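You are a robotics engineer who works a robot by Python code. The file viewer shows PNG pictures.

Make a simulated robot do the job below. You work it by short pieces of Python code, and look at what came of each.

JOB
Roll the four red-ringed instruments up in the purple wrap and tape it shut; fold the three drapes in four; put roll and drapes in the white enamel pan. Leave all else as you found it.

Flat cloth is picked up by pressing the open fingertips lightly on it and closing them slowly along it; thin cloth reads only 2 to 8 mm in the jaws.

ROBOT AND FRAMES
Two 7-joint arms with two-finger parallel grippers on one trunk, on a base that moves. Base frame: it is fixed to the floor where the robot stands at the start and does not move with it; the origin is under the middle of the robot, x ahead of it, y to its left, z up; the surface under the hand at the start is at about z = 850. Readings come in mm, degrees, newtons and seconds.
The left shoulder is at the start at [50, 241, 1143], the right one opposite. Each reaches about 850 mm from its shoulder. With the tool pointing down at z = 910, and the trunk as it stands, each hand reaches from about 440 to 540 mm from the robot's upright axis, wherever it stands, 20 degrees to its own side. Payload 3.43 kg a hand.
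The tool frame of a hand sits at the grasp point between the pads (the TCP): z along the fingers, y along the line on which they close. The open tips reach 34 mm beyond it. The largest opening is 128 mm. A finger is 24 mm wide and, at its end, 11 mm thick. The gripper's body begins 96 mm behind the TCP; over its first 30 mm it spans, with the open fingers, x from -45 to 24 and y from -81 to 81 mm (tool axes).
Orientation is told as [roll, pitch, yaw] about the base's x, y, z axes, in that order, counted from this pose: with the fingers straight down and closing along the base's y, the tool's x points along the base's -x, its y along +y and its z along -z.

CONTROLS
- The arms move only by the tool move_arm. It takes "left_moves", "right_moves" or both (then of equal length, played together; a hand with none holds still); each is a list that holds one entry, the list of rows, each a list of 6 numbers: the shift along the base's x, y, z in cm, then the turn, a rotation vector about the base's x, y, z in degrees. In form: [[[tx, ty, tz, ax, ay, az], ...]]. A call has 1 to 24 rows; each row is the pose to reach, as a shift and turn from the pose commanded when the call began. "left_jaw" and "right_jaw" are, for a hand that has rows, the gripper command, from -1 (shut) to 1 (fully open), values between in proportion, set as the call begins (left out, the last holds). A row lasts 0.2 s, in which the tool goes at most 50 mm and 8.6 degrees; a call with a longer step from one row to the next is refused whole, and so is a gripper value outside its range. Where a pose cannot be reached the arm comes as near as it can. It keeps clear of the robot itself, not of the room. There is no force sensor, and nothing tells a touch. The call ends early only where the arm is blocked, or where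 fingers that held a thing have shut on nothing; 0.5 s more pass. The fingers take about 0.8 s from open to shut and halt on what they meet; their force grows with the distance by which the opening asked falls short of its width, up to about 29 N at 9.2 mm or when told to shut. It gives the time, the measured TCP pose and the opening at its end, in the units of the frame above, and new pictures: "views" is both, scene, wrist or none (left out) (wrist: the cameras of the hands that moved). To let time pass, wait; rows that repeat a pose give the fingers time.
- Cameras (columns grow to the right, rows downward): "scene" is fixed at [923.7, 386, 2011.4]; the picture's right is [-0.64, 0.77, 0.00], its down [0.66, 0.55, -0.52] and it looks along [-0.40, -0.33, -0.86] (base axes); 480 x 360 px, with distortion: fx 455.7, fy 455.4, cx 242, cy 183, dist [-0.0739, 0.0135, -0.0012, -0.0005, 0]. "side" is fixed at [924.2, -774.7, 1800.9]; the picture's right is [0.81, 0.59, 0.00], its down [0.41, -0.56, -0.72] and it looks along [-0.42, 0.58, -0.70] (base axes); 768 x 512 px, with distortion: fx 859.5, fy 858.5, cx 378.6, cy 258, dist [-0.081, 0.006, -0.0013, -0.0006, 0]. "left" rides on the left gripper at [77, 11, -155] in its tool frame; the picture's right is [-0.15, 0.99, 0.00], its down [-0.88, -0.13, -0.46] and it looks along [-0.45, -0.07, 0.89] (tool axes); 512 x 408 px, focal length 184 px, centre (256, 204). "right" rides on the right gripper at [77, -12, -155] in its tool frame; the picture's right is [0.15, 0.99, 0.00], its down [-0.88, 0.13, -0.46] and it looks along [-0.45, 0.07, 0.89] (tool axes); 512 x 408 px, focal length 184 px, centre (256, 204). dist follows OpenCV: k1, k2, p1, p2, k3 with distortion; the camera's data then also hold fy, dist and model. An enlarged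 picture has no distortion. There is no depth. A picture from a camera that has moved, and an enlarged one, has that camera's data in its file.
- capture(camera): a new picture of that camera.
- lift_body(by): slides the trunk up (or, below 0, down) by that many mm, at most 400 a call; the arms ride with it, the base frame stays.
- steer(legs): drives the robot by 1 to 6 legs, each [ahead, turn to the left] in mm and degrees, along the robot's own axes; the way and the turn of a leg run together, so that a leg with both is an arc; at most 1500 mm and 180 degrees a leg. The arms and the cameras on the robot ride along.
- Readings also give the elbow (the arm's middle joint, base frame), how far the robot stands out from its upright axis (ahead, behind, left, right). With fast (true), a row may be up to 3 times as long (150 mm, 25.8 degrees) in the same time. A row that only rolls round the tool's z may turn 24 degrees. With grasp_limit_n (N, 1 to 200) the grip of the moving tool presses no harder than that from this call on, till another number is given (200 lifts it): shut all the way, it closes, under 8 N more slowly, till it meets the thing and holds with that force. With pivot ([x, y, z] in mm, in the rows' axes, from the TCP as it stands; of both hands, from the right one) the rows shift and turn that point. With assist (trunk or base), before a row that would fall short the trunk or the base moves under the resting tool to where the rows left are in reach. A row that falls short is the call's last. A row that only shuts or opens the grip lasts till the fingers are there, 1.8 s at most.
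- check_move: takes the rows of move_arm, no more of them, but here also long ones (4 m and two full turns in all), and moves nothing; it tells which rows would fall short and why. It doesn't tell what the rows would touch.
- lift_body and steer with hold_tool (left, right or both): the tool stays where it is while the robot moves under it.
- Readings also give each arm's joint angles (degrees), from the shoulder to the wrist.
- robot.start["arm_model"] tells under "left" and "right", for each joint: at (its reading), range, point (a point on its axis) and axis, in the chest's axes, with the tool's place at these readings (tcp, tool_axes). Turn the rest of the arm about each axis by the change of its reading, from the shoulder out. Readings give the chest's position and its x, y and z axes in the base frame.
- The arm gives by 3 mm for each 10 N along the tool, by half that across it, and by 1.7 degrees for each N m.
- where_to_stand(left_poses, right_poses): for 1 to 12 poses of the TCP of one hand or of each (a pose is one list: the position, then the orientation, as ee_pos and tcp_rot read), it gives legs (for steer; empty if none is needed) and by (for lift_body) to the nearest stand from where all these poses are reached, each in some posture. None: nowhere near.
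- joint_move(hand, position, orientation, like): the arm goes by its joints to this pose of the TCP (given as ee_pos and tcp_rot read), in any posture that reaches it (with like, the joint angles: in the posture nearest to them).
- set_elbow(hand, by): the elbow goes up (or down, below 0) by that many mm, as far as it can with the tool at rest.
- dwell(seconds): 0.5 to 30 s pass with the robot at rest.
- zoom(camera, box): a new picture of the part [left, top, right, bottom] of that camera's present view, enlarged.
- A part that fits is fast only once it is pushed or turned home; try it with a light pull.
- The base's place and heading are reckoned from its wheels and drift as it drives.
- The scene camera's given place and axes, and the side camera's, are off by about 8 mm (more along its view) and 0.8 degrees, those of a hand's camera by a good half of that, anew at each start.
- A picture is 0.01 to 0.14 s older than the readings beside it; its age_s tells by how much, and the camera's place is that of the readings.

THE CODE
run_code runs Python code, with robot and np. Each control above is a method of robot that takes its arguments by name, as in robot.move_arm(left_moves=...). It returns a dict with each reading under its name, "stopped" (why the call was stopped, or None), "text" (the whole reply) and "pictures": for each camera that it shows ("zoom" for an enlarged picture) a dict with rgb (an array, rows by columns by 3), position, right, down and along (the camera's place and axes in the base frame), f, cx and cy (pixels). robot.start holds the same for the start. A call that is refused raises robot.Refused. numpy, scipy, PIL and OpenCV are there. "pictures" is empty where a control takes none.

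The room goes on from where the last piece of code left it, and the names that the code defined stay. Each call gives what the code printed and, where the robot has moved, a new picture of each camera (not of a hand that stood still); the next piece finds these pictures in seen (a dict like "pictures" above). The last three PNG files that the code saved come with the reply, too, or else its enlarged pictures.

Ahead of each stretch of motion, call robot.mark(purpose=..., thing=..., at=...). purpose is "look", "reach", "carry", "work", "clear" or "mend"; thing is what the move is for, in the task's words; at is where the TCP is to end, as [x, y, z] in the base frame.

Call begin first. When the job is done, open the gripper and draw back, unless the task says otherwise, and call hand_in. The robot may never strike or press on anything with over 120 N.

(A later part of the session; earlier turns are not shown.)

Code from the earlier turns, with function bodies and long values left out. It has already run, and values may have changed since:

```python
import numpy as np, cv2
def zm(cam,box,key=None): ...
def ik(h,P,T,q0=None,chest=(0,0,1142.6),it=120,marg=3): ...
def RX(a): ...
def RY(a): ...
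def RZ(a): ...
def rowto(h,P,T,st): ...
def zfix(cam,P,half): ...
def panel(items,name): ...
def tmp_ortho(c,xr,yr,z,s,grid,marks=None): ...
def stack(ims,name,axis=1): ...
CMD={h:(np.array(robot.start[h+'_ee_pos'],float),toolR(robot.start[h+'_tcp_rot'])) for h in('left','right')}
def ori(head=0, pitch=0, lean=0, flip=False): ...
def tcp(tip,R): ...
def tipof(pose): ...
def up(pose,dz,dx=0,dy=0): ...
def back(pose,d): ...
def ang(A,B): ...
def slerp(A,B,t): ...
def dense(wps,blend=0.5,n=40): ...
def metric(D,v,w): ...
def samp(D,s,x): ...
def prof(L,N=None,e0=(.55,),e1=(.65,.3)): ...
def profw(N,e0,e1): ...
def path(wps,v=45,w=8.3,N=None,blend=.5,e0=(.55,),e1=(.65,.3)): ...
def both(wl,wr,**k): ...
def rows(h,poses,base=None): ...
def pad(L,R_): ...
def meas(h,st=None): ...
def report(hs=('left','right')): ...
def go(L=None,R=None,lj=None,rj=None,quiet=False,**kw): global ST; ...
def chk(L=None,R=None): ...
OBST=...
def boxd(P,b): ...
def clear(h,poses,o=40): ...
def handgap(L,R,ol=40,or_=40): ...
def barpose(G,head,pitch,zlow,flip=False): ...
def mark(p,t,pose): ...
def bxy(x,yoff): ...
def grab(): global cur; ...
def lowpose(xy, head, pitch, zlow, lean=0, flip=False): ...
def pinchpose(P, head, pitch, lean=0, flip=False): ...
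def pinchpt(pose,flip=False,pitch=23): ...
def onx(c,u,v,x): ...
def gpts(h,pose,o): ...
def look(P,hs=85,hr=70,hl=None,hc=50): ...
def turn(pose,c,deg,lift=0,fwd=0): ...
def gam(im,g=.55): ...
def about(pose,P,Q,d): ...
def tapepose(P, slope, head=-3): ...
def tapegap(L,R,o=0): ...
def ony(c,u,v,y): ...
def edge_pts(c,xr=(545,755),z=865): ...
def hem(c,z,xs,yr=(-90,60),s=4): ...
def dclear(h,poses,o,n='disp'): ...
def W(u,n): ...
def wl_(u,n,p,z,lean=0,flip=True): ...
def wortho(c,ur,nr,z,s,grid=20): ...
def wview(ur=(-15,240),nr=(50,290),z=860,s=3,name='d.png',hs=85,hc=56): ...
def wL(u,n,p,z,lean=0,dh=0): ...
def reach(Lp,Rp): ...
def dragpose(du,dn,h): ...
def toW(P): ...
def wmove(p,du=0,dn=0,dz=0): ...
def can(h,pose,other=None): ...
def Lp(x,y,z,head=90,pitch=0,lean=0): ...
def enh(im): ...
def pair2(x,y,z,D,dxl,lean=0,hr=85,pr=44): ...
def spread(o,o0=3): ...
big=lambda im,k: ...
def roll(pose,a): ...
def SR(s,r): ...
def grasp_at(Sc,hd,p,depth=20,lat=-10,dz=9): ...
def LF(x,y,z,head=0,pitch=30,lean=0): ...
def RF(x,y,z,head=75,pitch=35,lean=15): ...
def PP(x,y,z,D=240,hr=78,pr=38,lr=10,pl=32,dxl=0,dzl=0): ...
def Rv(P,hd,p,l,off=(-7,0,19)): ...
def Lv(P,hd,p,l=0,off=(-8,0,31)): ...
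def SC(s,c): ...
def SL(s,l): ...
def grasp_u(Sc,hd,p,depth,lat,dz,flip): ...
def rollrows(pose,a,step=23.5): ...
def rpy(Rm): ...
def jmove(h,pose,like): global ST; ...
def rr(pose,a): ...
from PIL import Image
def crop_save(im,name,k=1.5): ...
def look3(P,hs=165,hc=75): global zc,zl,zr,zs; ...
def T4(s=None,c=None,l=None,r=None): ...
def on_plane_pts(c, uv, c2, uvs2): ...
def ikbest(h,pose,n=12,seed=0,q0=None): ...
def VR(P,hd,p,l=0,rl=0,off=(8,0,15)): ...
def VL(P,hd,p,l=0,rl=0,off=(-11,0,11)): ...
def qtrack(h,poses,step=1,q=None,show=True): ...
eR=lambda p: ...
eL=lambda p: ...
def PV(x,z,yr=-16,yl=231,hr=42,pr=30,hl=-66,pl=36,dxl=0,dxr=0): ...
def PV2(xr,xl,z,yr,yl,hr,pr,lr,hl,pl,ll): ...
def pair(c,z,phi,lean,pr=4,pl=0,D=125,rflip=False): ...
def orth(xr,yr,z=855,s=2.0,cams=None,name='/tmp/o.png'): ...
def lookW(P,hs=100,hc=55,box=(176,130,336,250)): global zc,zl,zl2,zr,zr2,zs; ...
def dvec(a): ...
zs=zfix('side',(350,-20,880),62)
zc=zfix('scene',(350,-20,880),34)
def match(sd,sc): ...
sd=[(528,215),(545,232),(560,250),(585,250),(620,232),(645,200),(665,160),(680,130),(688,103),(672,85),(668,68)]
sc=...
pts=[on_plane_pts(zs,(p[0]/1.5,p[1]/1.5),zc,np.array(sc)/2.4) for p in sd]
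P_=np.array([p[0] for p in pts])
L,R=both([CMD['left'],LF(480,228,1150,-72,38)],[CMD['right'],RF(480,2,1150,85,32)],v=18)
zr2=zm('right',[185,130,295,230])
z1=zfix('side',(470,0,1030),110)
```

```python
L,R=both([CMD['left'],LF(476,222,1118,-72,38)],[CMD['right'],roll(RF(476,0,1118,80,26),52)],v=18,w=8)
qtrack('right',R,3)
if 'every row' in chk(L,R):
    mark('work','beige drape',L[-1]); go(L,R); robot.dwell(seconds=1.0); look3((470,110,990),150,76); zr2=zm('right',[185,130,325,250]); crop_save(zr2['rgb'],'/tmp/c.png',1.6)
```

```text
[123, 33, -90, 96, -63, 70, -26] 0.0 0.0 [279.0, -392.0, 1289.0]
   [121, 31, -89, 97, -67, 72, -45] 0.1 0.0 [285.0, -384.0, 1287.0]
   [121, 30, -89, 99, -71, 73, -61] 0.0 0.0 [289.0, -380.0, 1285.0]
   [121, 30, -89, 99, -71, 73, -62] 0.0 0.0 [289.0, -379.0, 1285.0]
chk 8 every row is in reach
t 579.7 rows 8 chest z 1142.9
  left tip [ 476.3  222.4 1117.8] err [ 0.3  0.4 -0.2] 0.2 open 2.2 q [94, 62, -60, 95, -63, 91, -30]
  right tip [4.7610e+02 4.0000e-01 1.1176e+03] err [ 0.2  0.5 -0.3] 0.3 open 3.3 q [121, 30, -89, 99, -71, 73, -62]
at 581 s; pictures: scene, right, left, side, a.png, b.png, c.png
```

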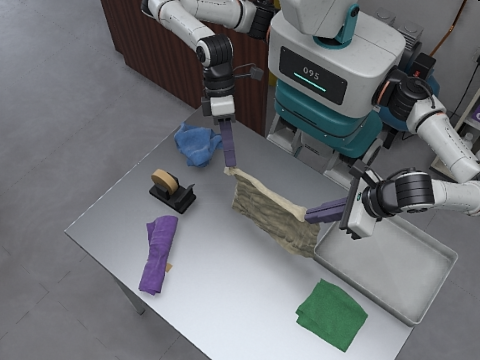

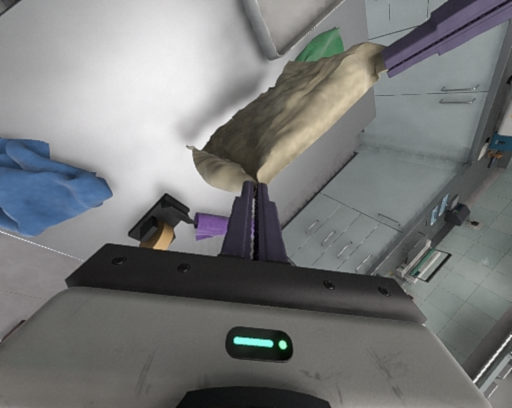

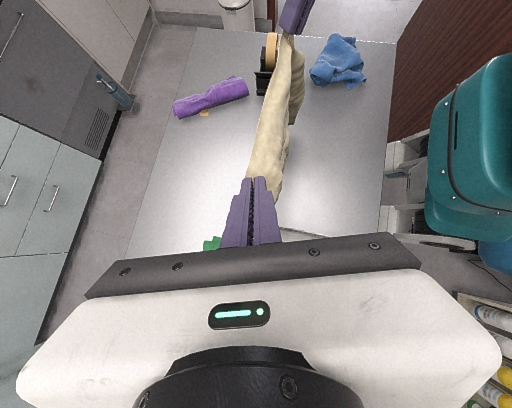

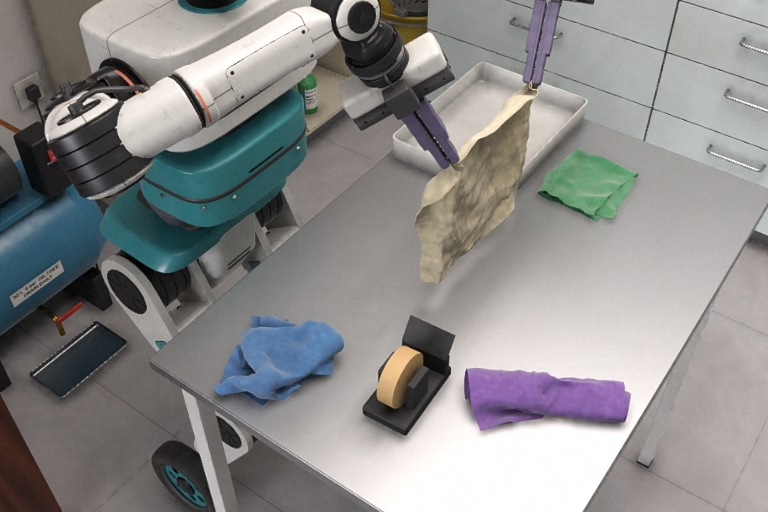

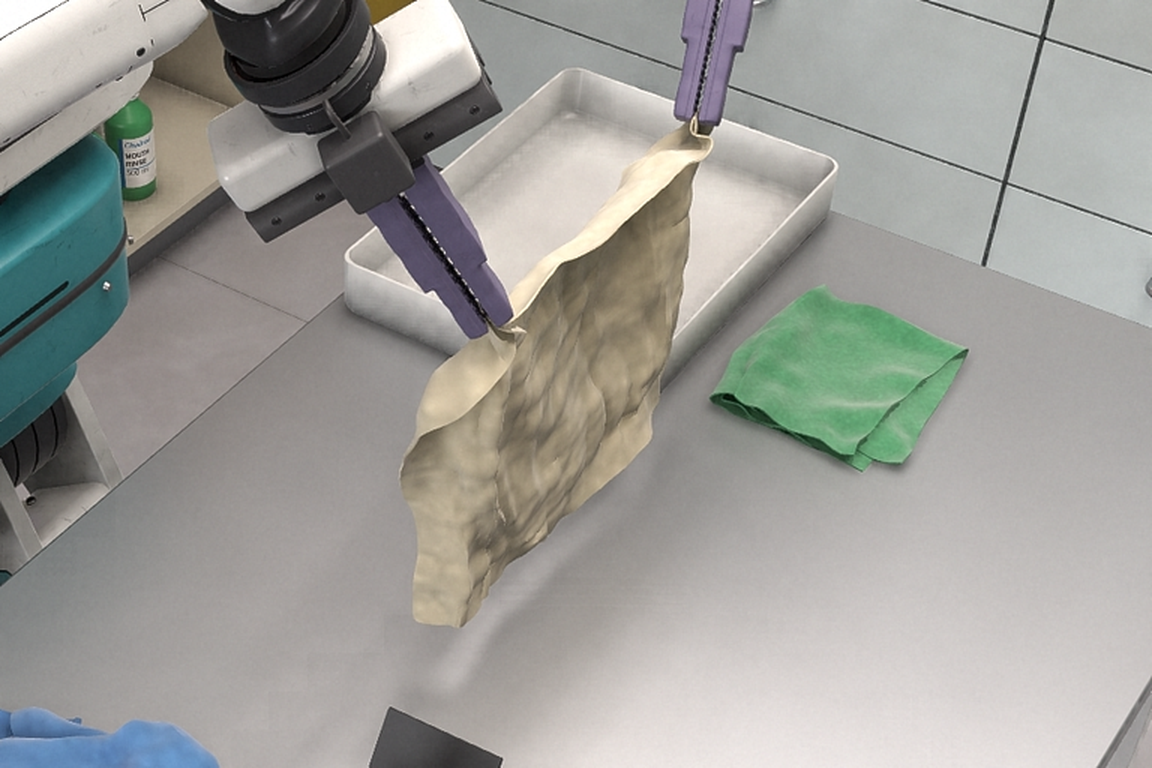

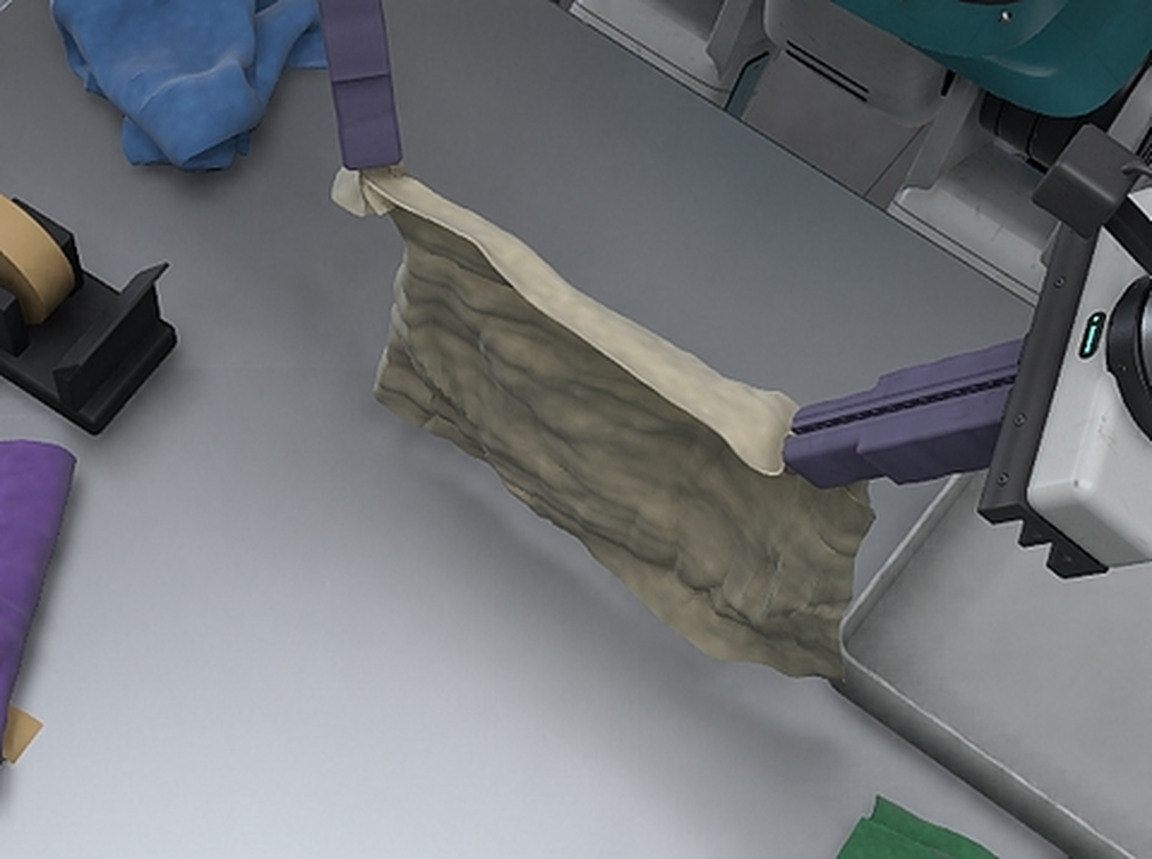

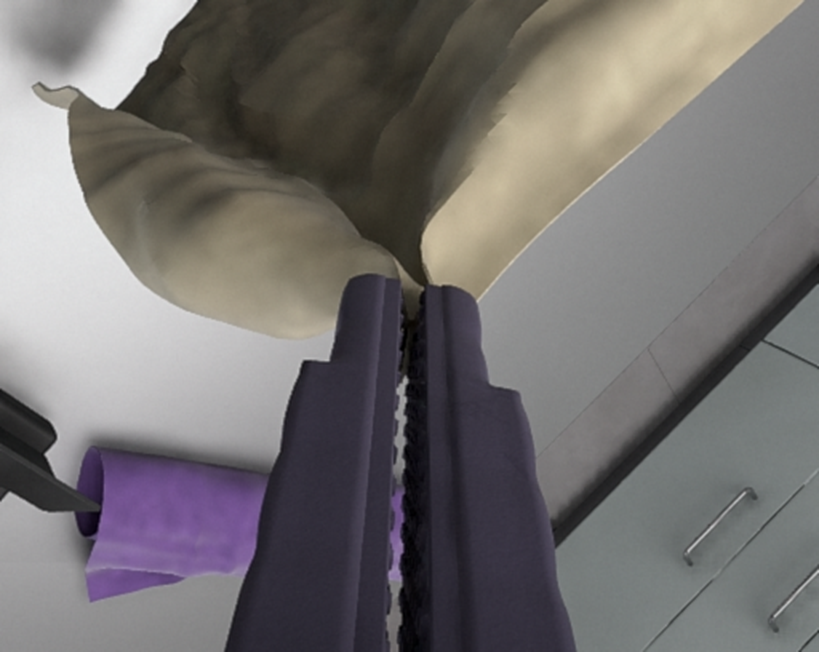

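```python
def BP(x,z,hr=80,pr=26,rl=52,hl=-72,pl=38,yr=0,yl=222,dxl=0,ll=0,lr=0): return LF(x+dxl,yl,z,hl,pl,ll),roll(RF(x,yr,z,hr,pr,lr),rl)
seq=[BP(486,1094),BP(525,1066,72,27,58),BP(585,1018,62,28,66,-66),BP(645,966,55,29,72,-62)]
L,R=both([CMD['left']]+[s[0] for s in seq],[CMD['right']]+[s[1] for s in seq],v=20,w=6,blend=.45)
qtrack('right',R,4); clear('right',R,3)
if 'every row' in chk(L,R):
    mark('work','beige drape',L[-1]); go(L,R); look3((560,105,890),130,70); orth((440,680),(-70,290),z=853,s=2.0)
```

```text
[119, 30, -89, 97, -69, 74, -64] 0.0 0.0 [293.0, -377.0, 1280.0]
   [111, 26, -91, 83, -65, 74, -72] 0.0 0.0 [318.0, -358.0, 1247.0]
   [106, 22, -95, 76, -71, 68, -75] 0.0 0.0 [333.0, -340.0, 1223.0]
   [101, 17, -97, 65, -75, 63, -81] 0.3 0.0 [347.0, -313.0, 1196.0]
   [100, 17, -97, 63, -75, 62, -82] 0.1 0.0 [349.0, -311.0, 1193.0]
right clear {}
chk 14 every row is in reach
t 584.2 rows 14 chest z 1142.3
  left tip [644.8 222.2 965.9] err [-0.2  0.1  0. ] 0.3 open 2.2 q [82, 44, -67, 66, -77, 75, -44]
  right tip [6.445e+02 3.000e-01 9.661e+02] err [-0.3  0.2  0.1] 0.2 open 3.3 q [100, 16, -96, 63, -75, 63, -82]
at 584 s; pictures: scene, right, left, side, b.png, c.png, o.png
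```

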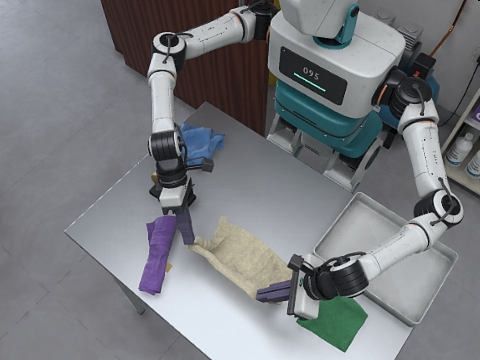

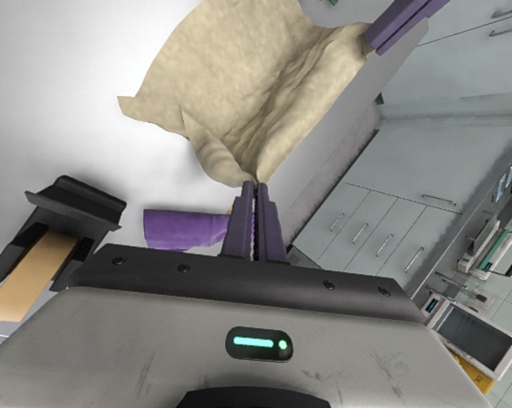

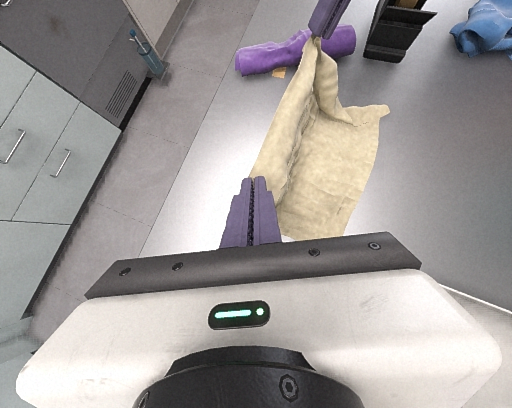

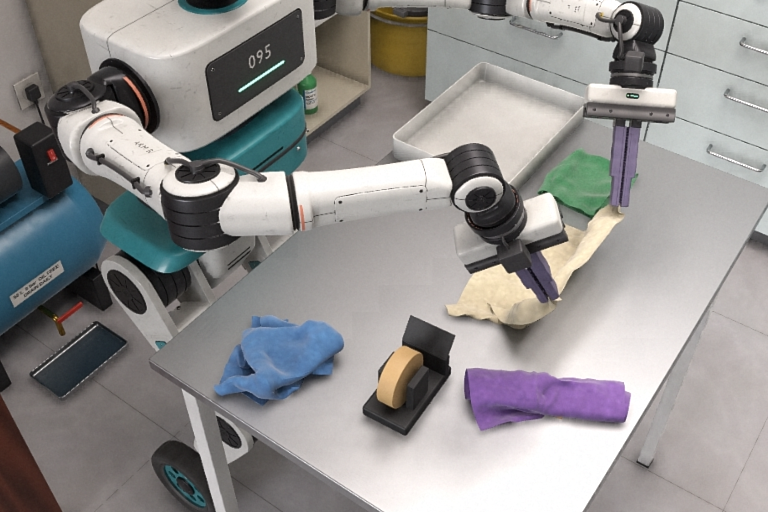

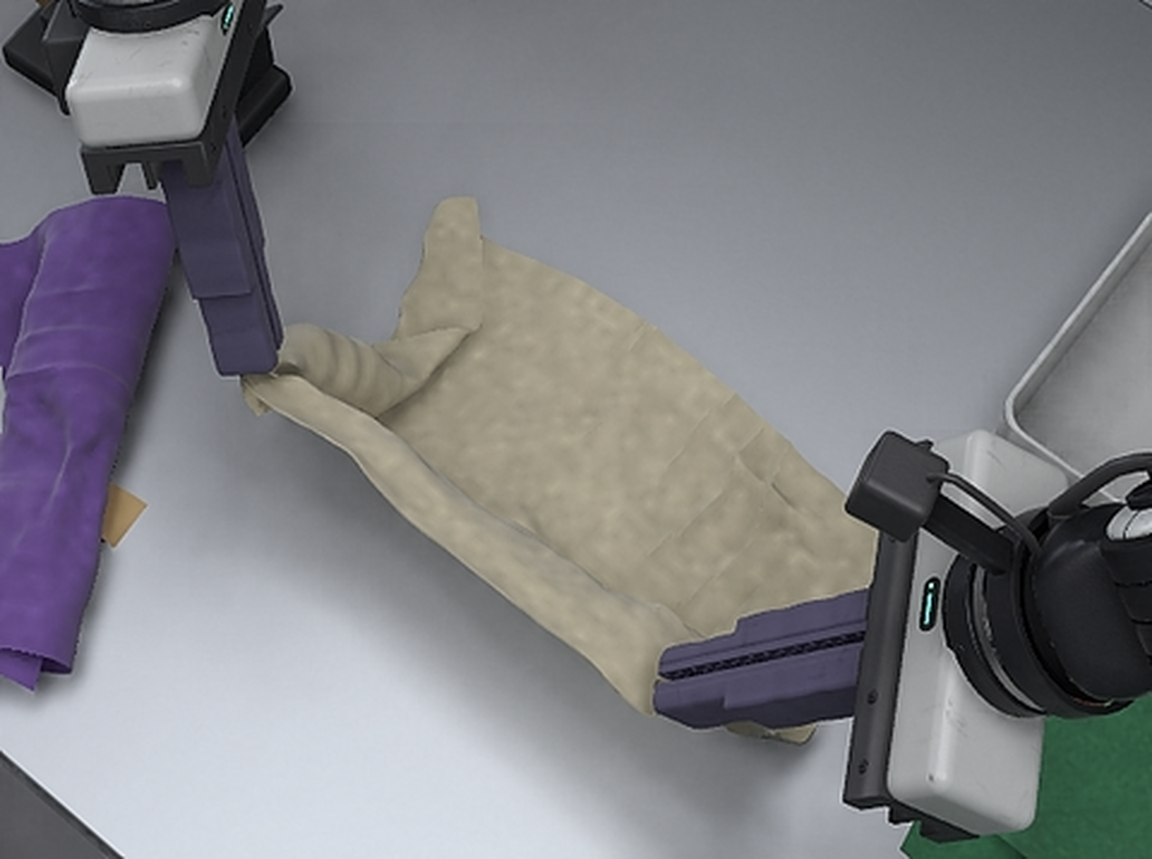

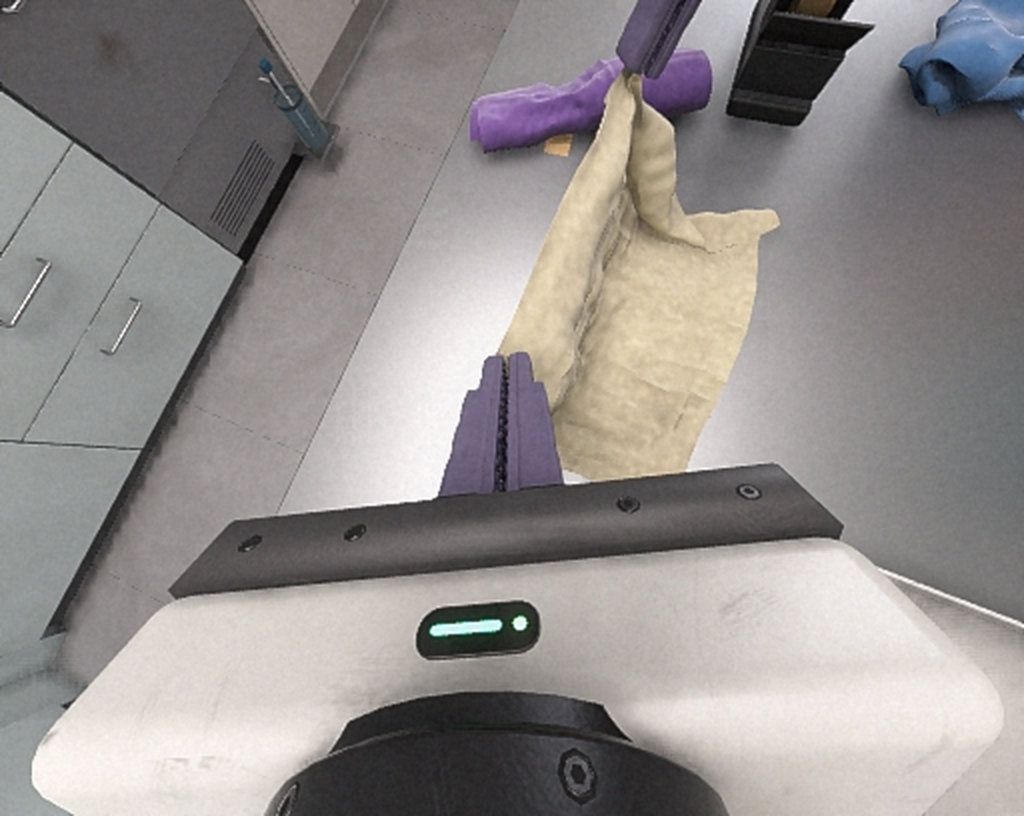

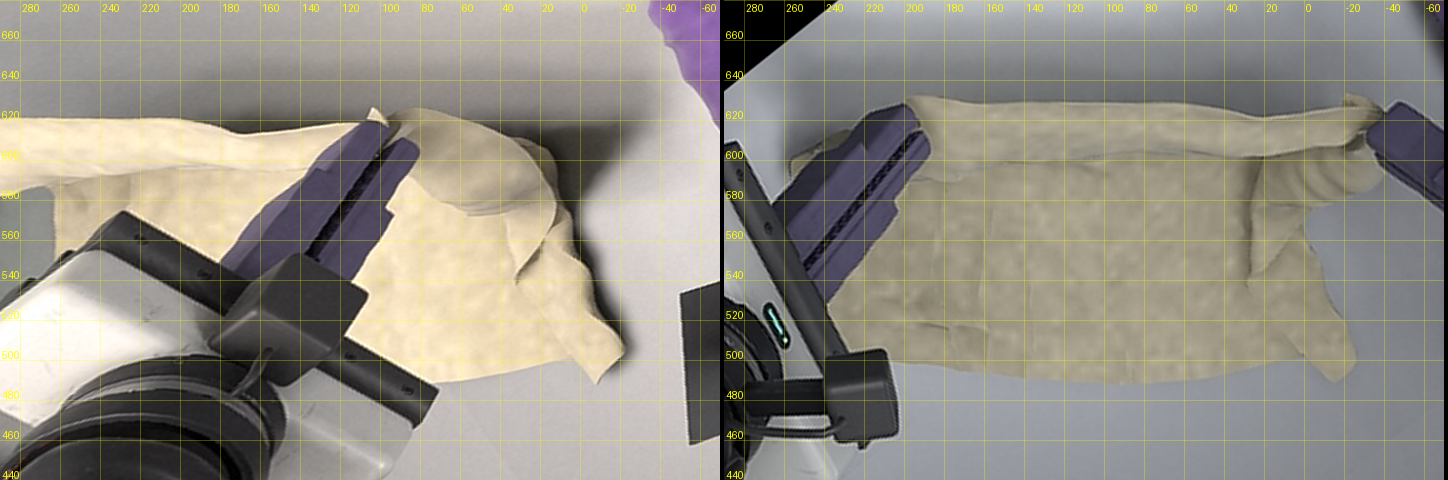

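```python
def RB(x,z,hd=138,p=-25,y=-4): return RF(x,y,z,hd,p,0)
upL=[LF(575,224,1035,-66,38),LF(478,226,1122,-72,38)]; upR=[RB(575,1035,132,-10),RB(478,1122,138,-26)]
dnL=[LF(486,226,1096,-72,38),LF(525,226,1068,-72,38),LF(585,226,1020,-66,38),LF(640,226,968,-62,38)]
dnR=[RB(486,1096),RB(525,1068),RB(585,1020,142),RB(640,968,146)]
L,R=both([CMD['left']]+upL,[CMD['right']]+upR,v=30,w=7)
L2,R2=both([upL[-1]]+dnL,[upR[-1]]+dnR,v=20,w=6,blend=.45)
qtrack('right',R+R2,3); handgap(L+L2,R+R2,3,3); chk(L,R); chk(L+L2,R+R2)
```

```text
[102, 15, -97, 62, -75, 66, -81] 0.0 0.0 [349.0, -300.0, 1203.0]
   [110, 1, -101, 52, -74, 86, -81] 0.0 0.0 [342.0, -229.0, 1247.0]
   [120, -4, -102, 58, -73, 99, -76] 0.0 0.0 [319.0, -200.0, 1292.0]
   [129, -3, -100, 72, -73, 102, -69] 0.0 0.0 [292.0, -207.0, 1335.0]
   [127, -2, -101, 74, -74, 100, -68] 0.0 0.0 [299.0, -208.0, 1326.0]
   [122, -5, -105, 66, -78, 96, -74] 0.0 0.0 [315.0, -197.0, 1299.0]
   [116, -7, -108, 58, -82, 91, -82] 0.0 0.0 [328.0, -185.0, 1269.0]
   [109, -10, -110, 47, -85, 86, -91] 0.0 0.0 [337.0, -167.0, 1234.0]
   [107, -12, -111, 42, -86, 84, -94] 0.1 0.0 [339.0, -159.0, 1221.0]
handgap (np.float64(123.6), 23, 'cam', 'body')
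chk 11 every row is in reach
chk 24 every row is in reach
at 584 s; pictures: scene, side
```

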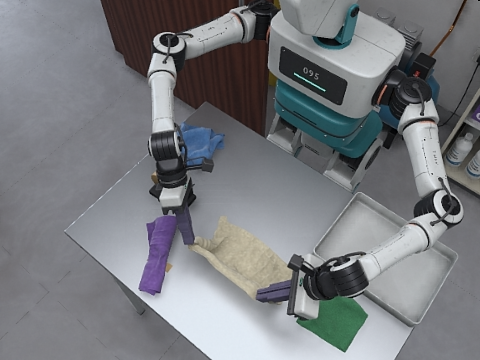

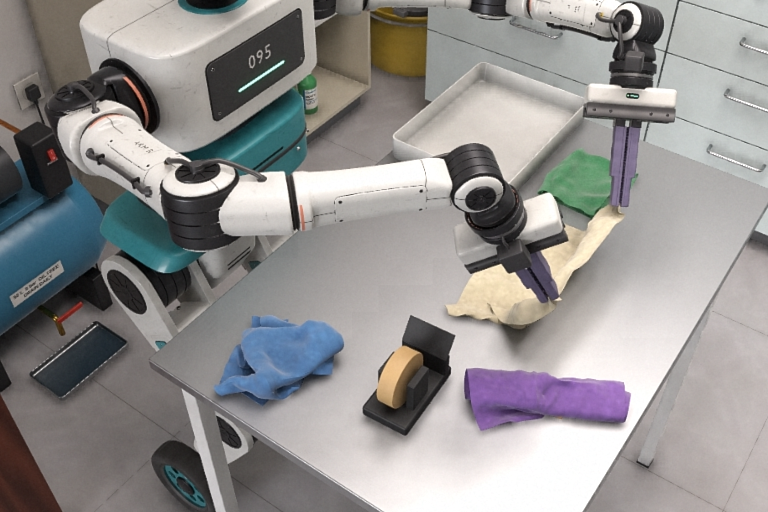

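```python
upL=[LF(575,222,1035,-68,33),LF(478,222,1122,-74,28)]; upR=[RB(575,1035,132,-10,-1),RB(478,1122,136,-28,-2)]
L,R=both([CMD['left']]+upL,[CMD['right']]+upR,v=30,w=7)
if 'every row' in chk(L,R):
    mark('mend','beige drape',L[-1]); go(L,R); robot.dwell(seconds=1.0); look3((470,110,990),150,76); zr2=zm('right',[150,90,350,250]); crop_save(zr2['rgb'],'/tmp/c.png',1.6)
```

```text
chk 11 every row is in reach
t 586.9 rows 11 chest z 1143.4
  left tip [ 478.   221.6 1122.3] err [-0.  -0.2  0.3] 0.2 open 2.2 q [100, 54, -63, 90, -67, 101, -29]
  right tip [ 477.7   -1.4 1121.9] err [-0.3  0.6 -0.1] 0.3 open 3.0 q [132, -5, -102, 72, -71, 102, -66]
at 591 s; pictures: scene, right, left, side, a.png, b.png, c.png
```

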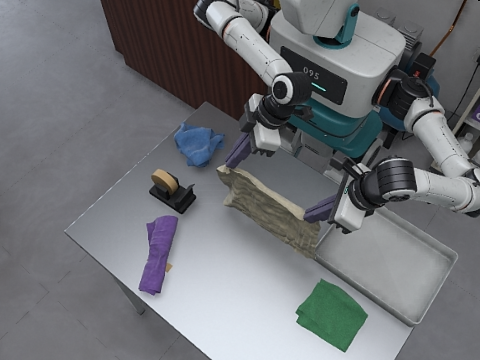

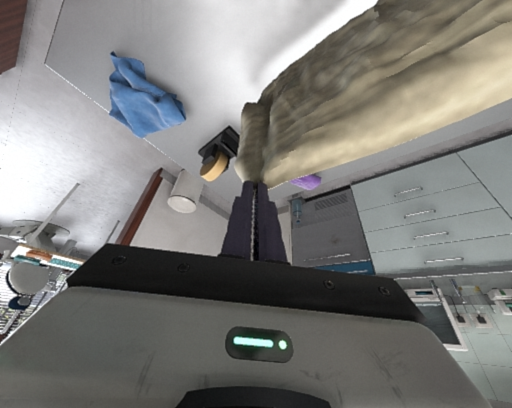

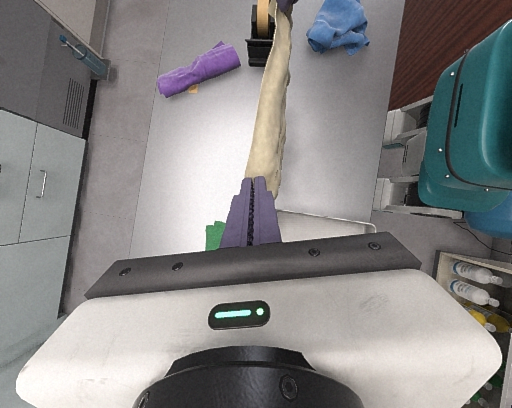

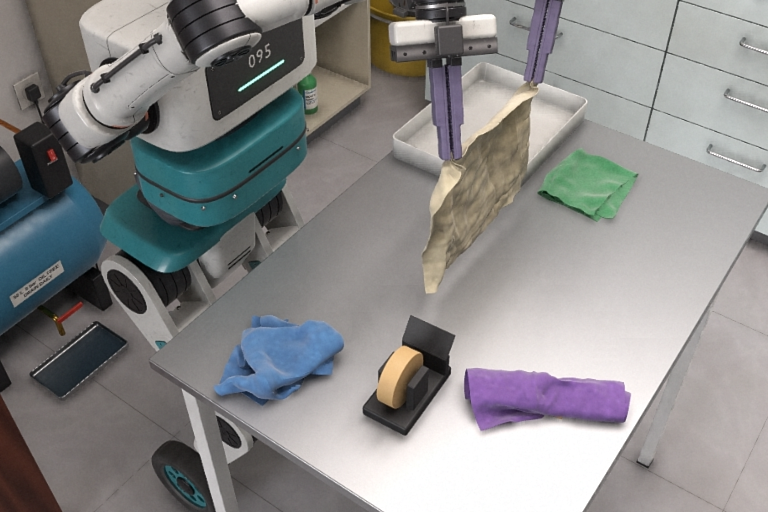

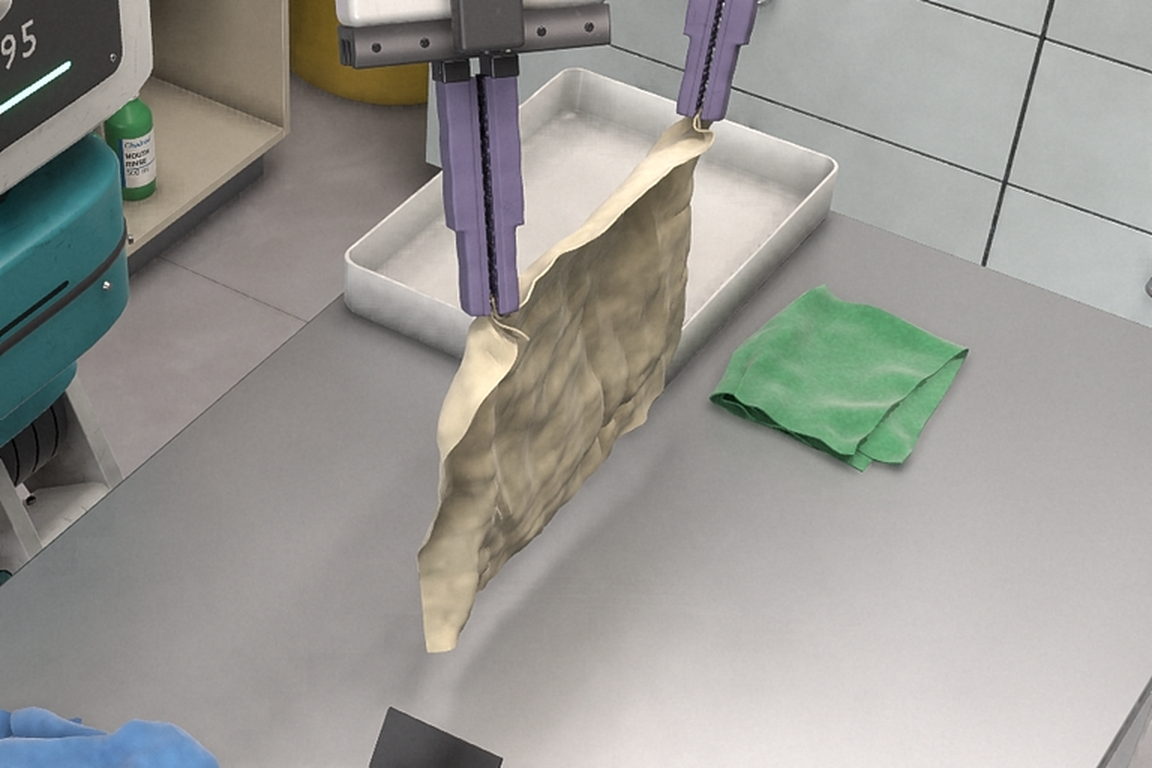

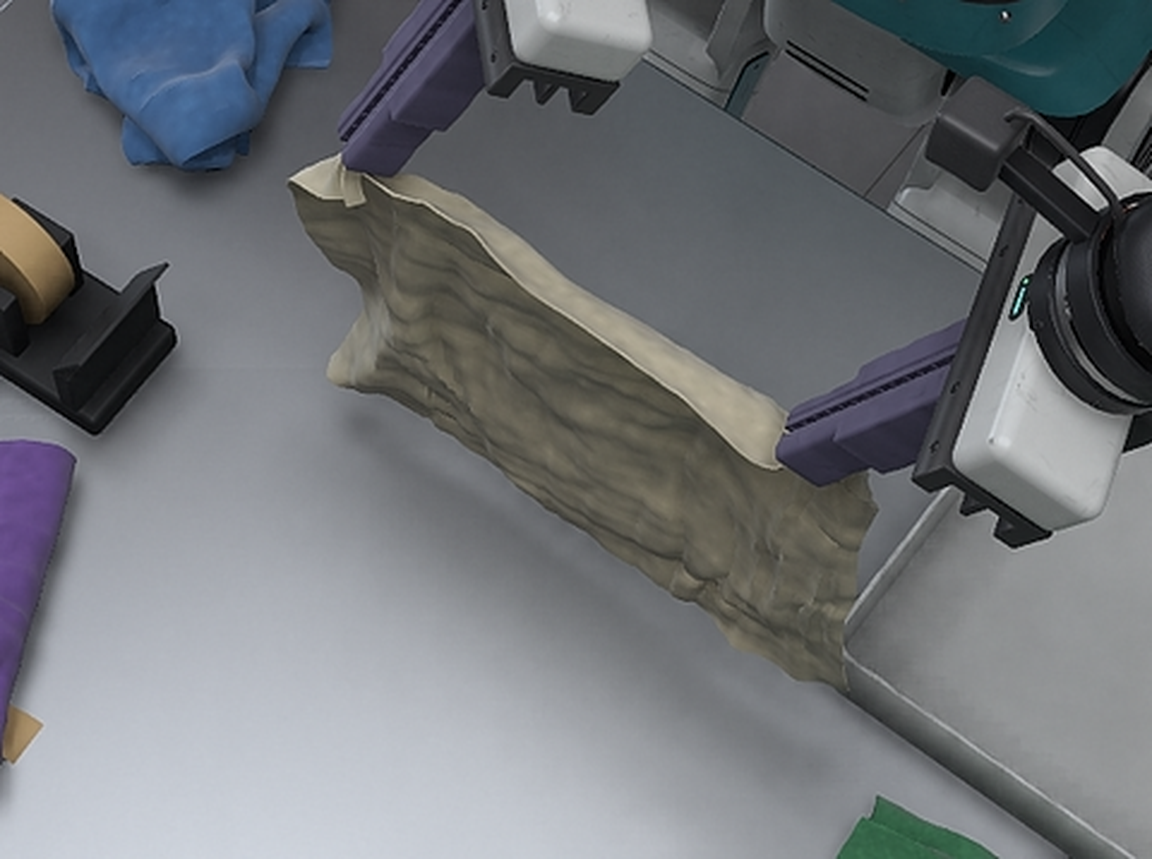

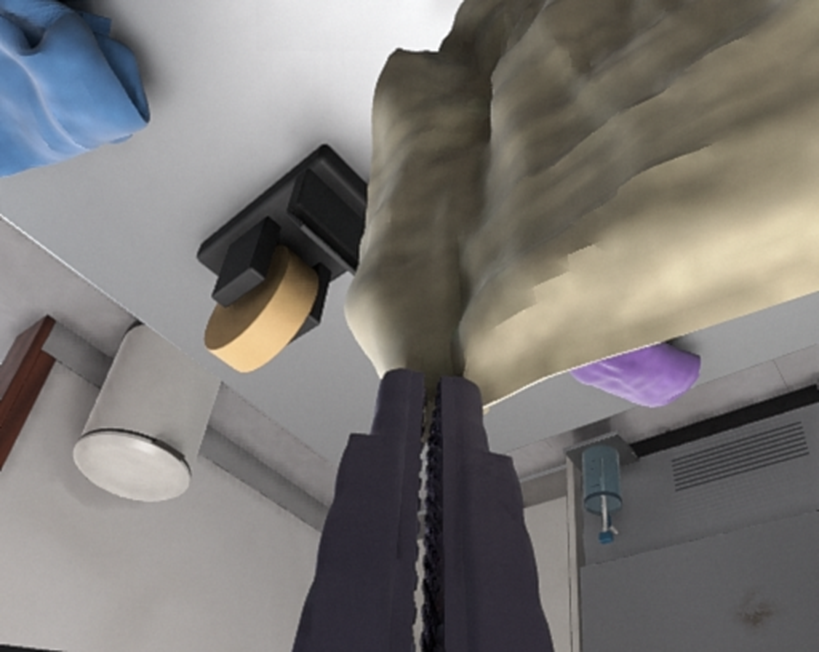

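```python
dnL=[LF(486,222,1096,-74,28),LF(525,222,1068,-72,29),LF(585,222,1020,-68,30),LF(640,222,968,-64,31)]
dnR=[RB(486,1096,137,-28,-2),RB(525,1068,139,-28,-2),RB(585,1020,143,-28,-2),RB(640,968,147,-28,-2)]
L,R=both([CMD['left']]+dnL,[CMD['right']]+dnR,v=20,w=6,blend=.45)
if 'every row' in chk(L,R):
    mark('work','beige drape',L[-1]); go(L,R); look3((560,105,890),130,70); orth((440,680),(-70,290),z=853,s=2.0)
```

```text
chk 13 every row is in reach
t 593.9 rows 13 chest z 1143.4
  left tip [639.9 222.  968. ] err [-0.1 -0.   0.1] 0.2 open 2.2 q [85, 40, -69, 63, -81, 81, -43]
  right tip [640.   -1.9 968. ] err [-0.   0.1 -0. ] 0.2 open 3.0 q [108, -12, -113, 46, -87, 82, -91]
at 594 s; pictures: scene, right, left, side, b.png, c.png, o.png
```

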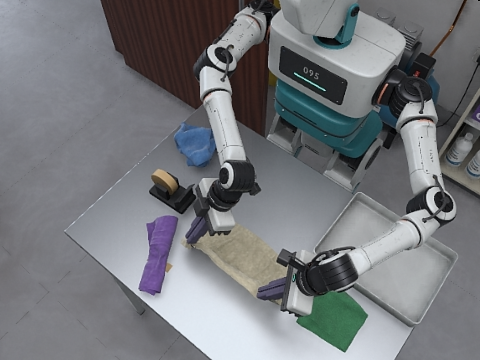

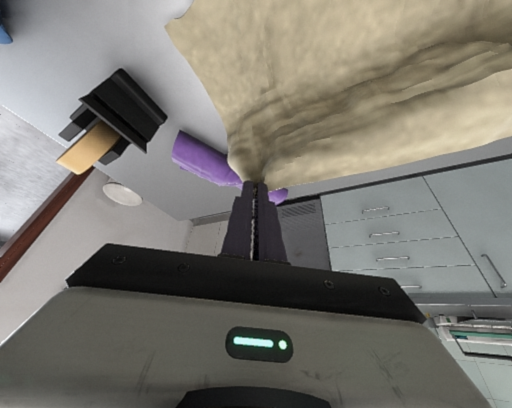

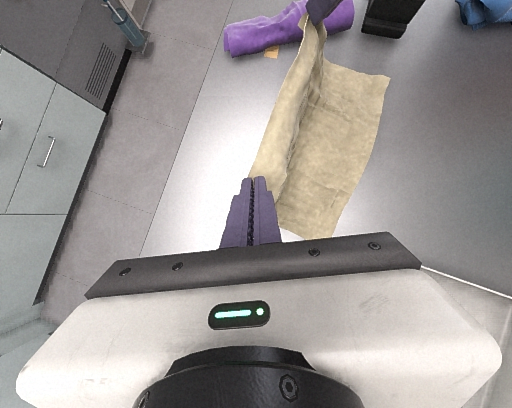

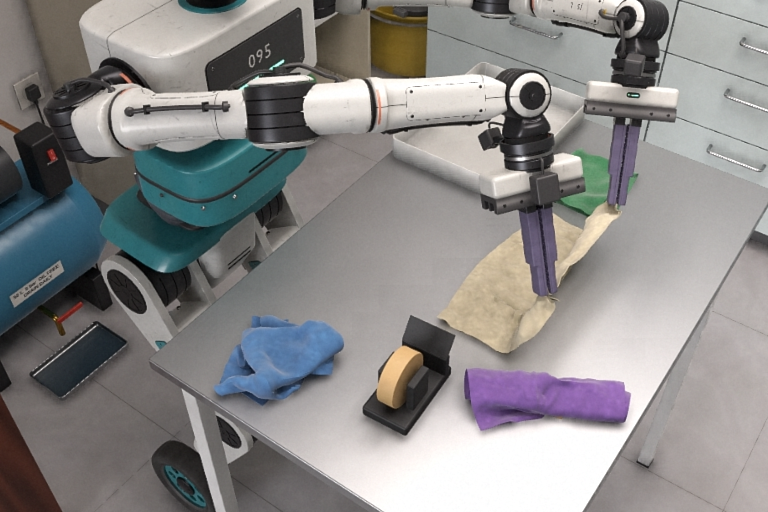

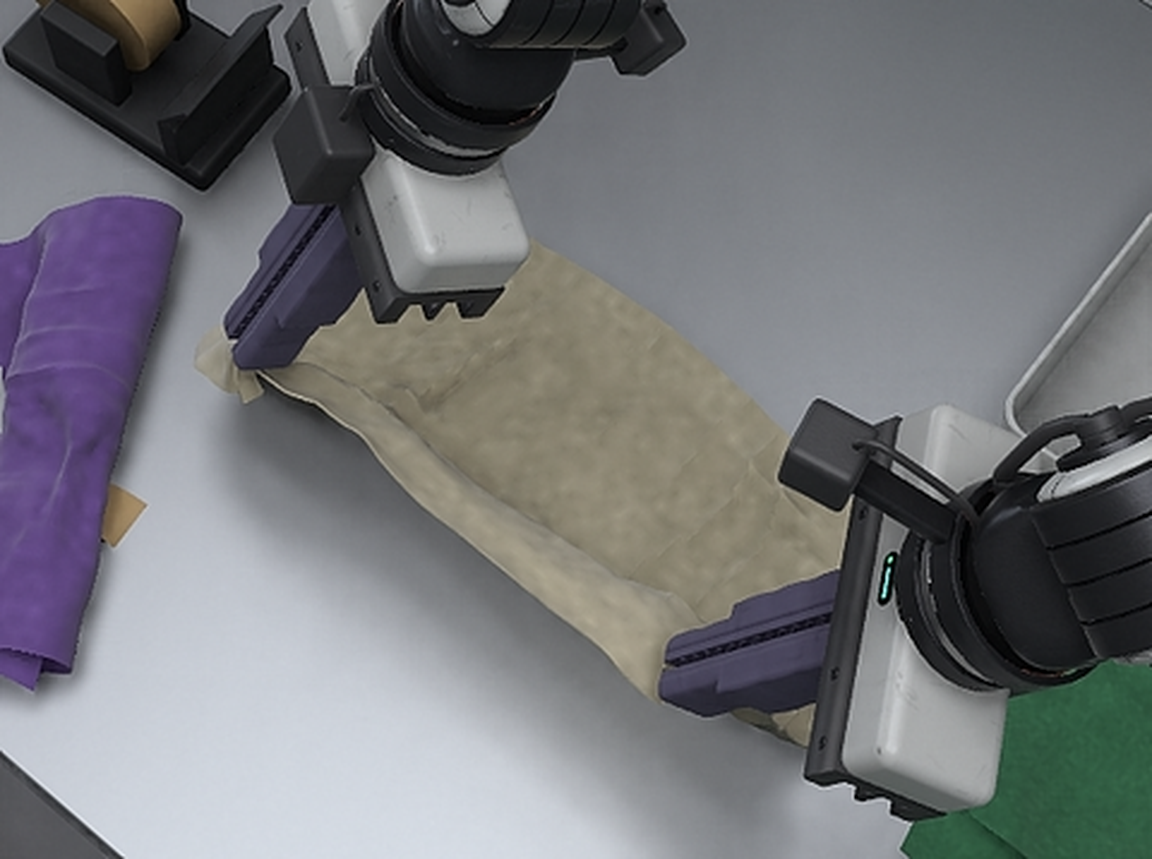

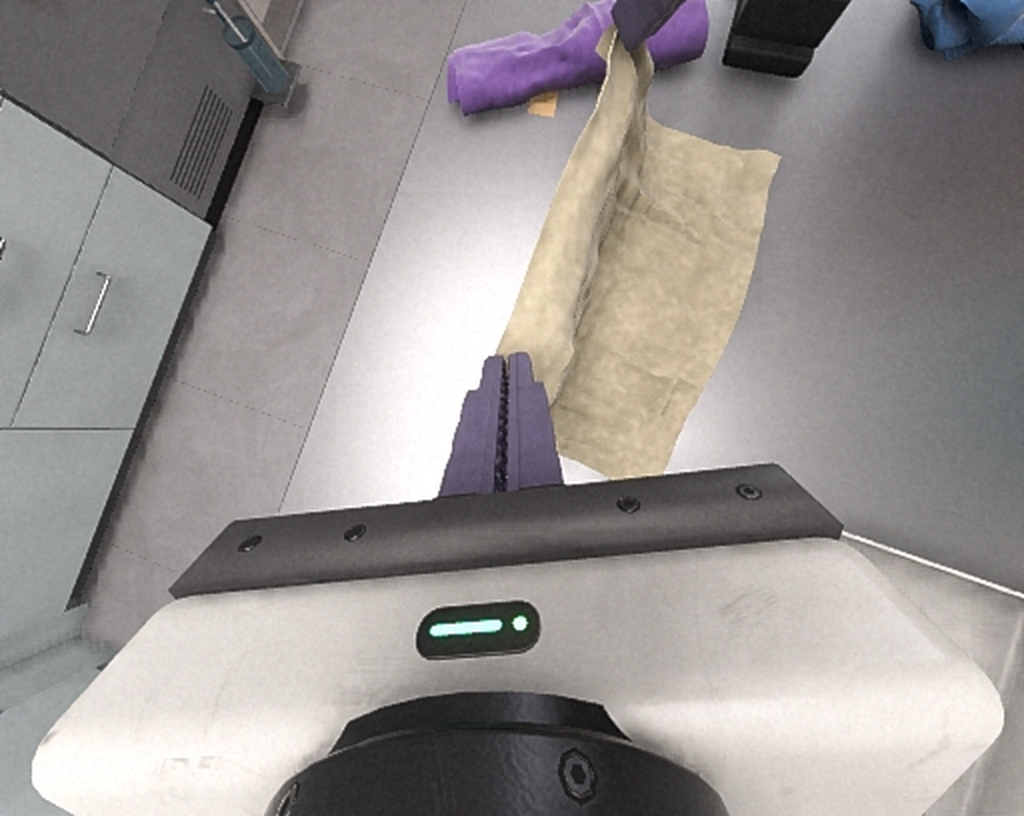

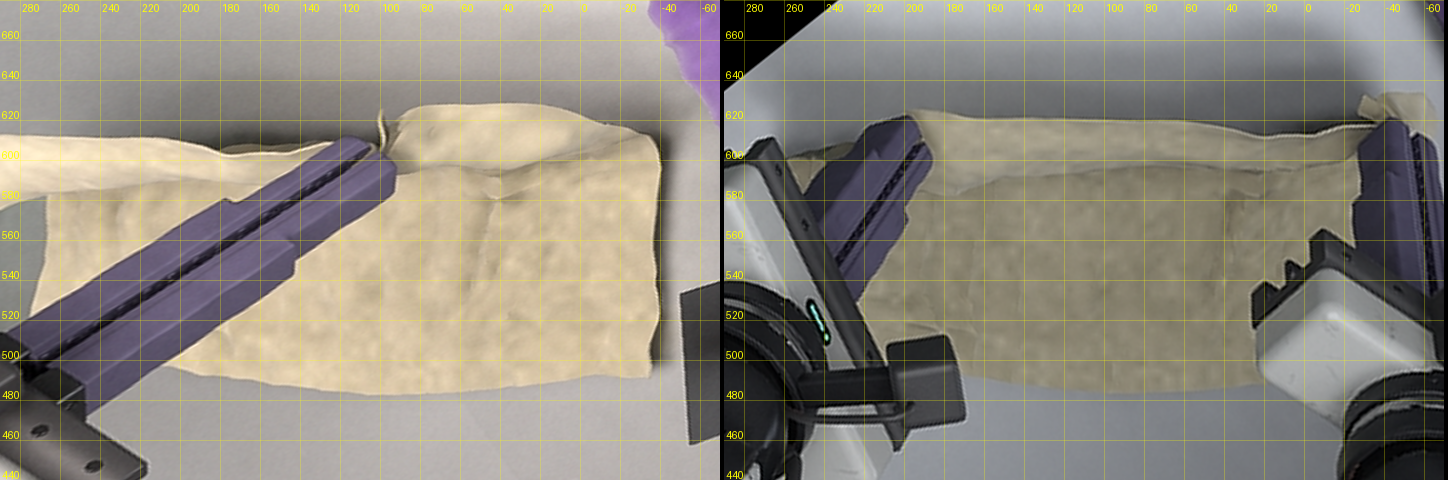

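```python
sL=[LF(596,225,958,-68,30,-6),LF(545,228,916,-74,27,-16),LF(510,229,870,-80,24,-26)]
sR=[RB(592,958,147,-28,1),RB(540,916,147,-29,4),RB(503,870,148,-30,5)]
L,R=both([CMD['left']]+sL,[CMD['right']]+sR,v=18,w=6,blend=.5)
clear('left',L,20); clear('right',R,20); handgap(L,R,20,20)
if 'every row' in chk(L,R):
    mark('work','beige drape',L[-1]); go(L,R); lookW((560,115,865),110,60)
```

```text
left clear {'fing-table': (6.1, 11), 'fing-pan': (16.1, 11)}
right clear {'fing-table': (13.7, 11)}
handgap (np.float64(69.9), 11, 'cam', 'body')
chk 12 every row is in reach
t 596.8 rows 12 chest z 1142.5
  left tip [510.  228.7 870. ] err [ 0.  -0.4 -0. ] 0.2 open 2.2 q [70, 70, -76, 118, -107, 54, -35]
  right tip [503.    5.3 870.1] err [0.  0.3 0.2] 0.1 open 3.0 q [110, -7, -119, 88, -93, 77, -54]
at 597 s; pictures: scene, right, left, side, a.png, b.png, c.png
```

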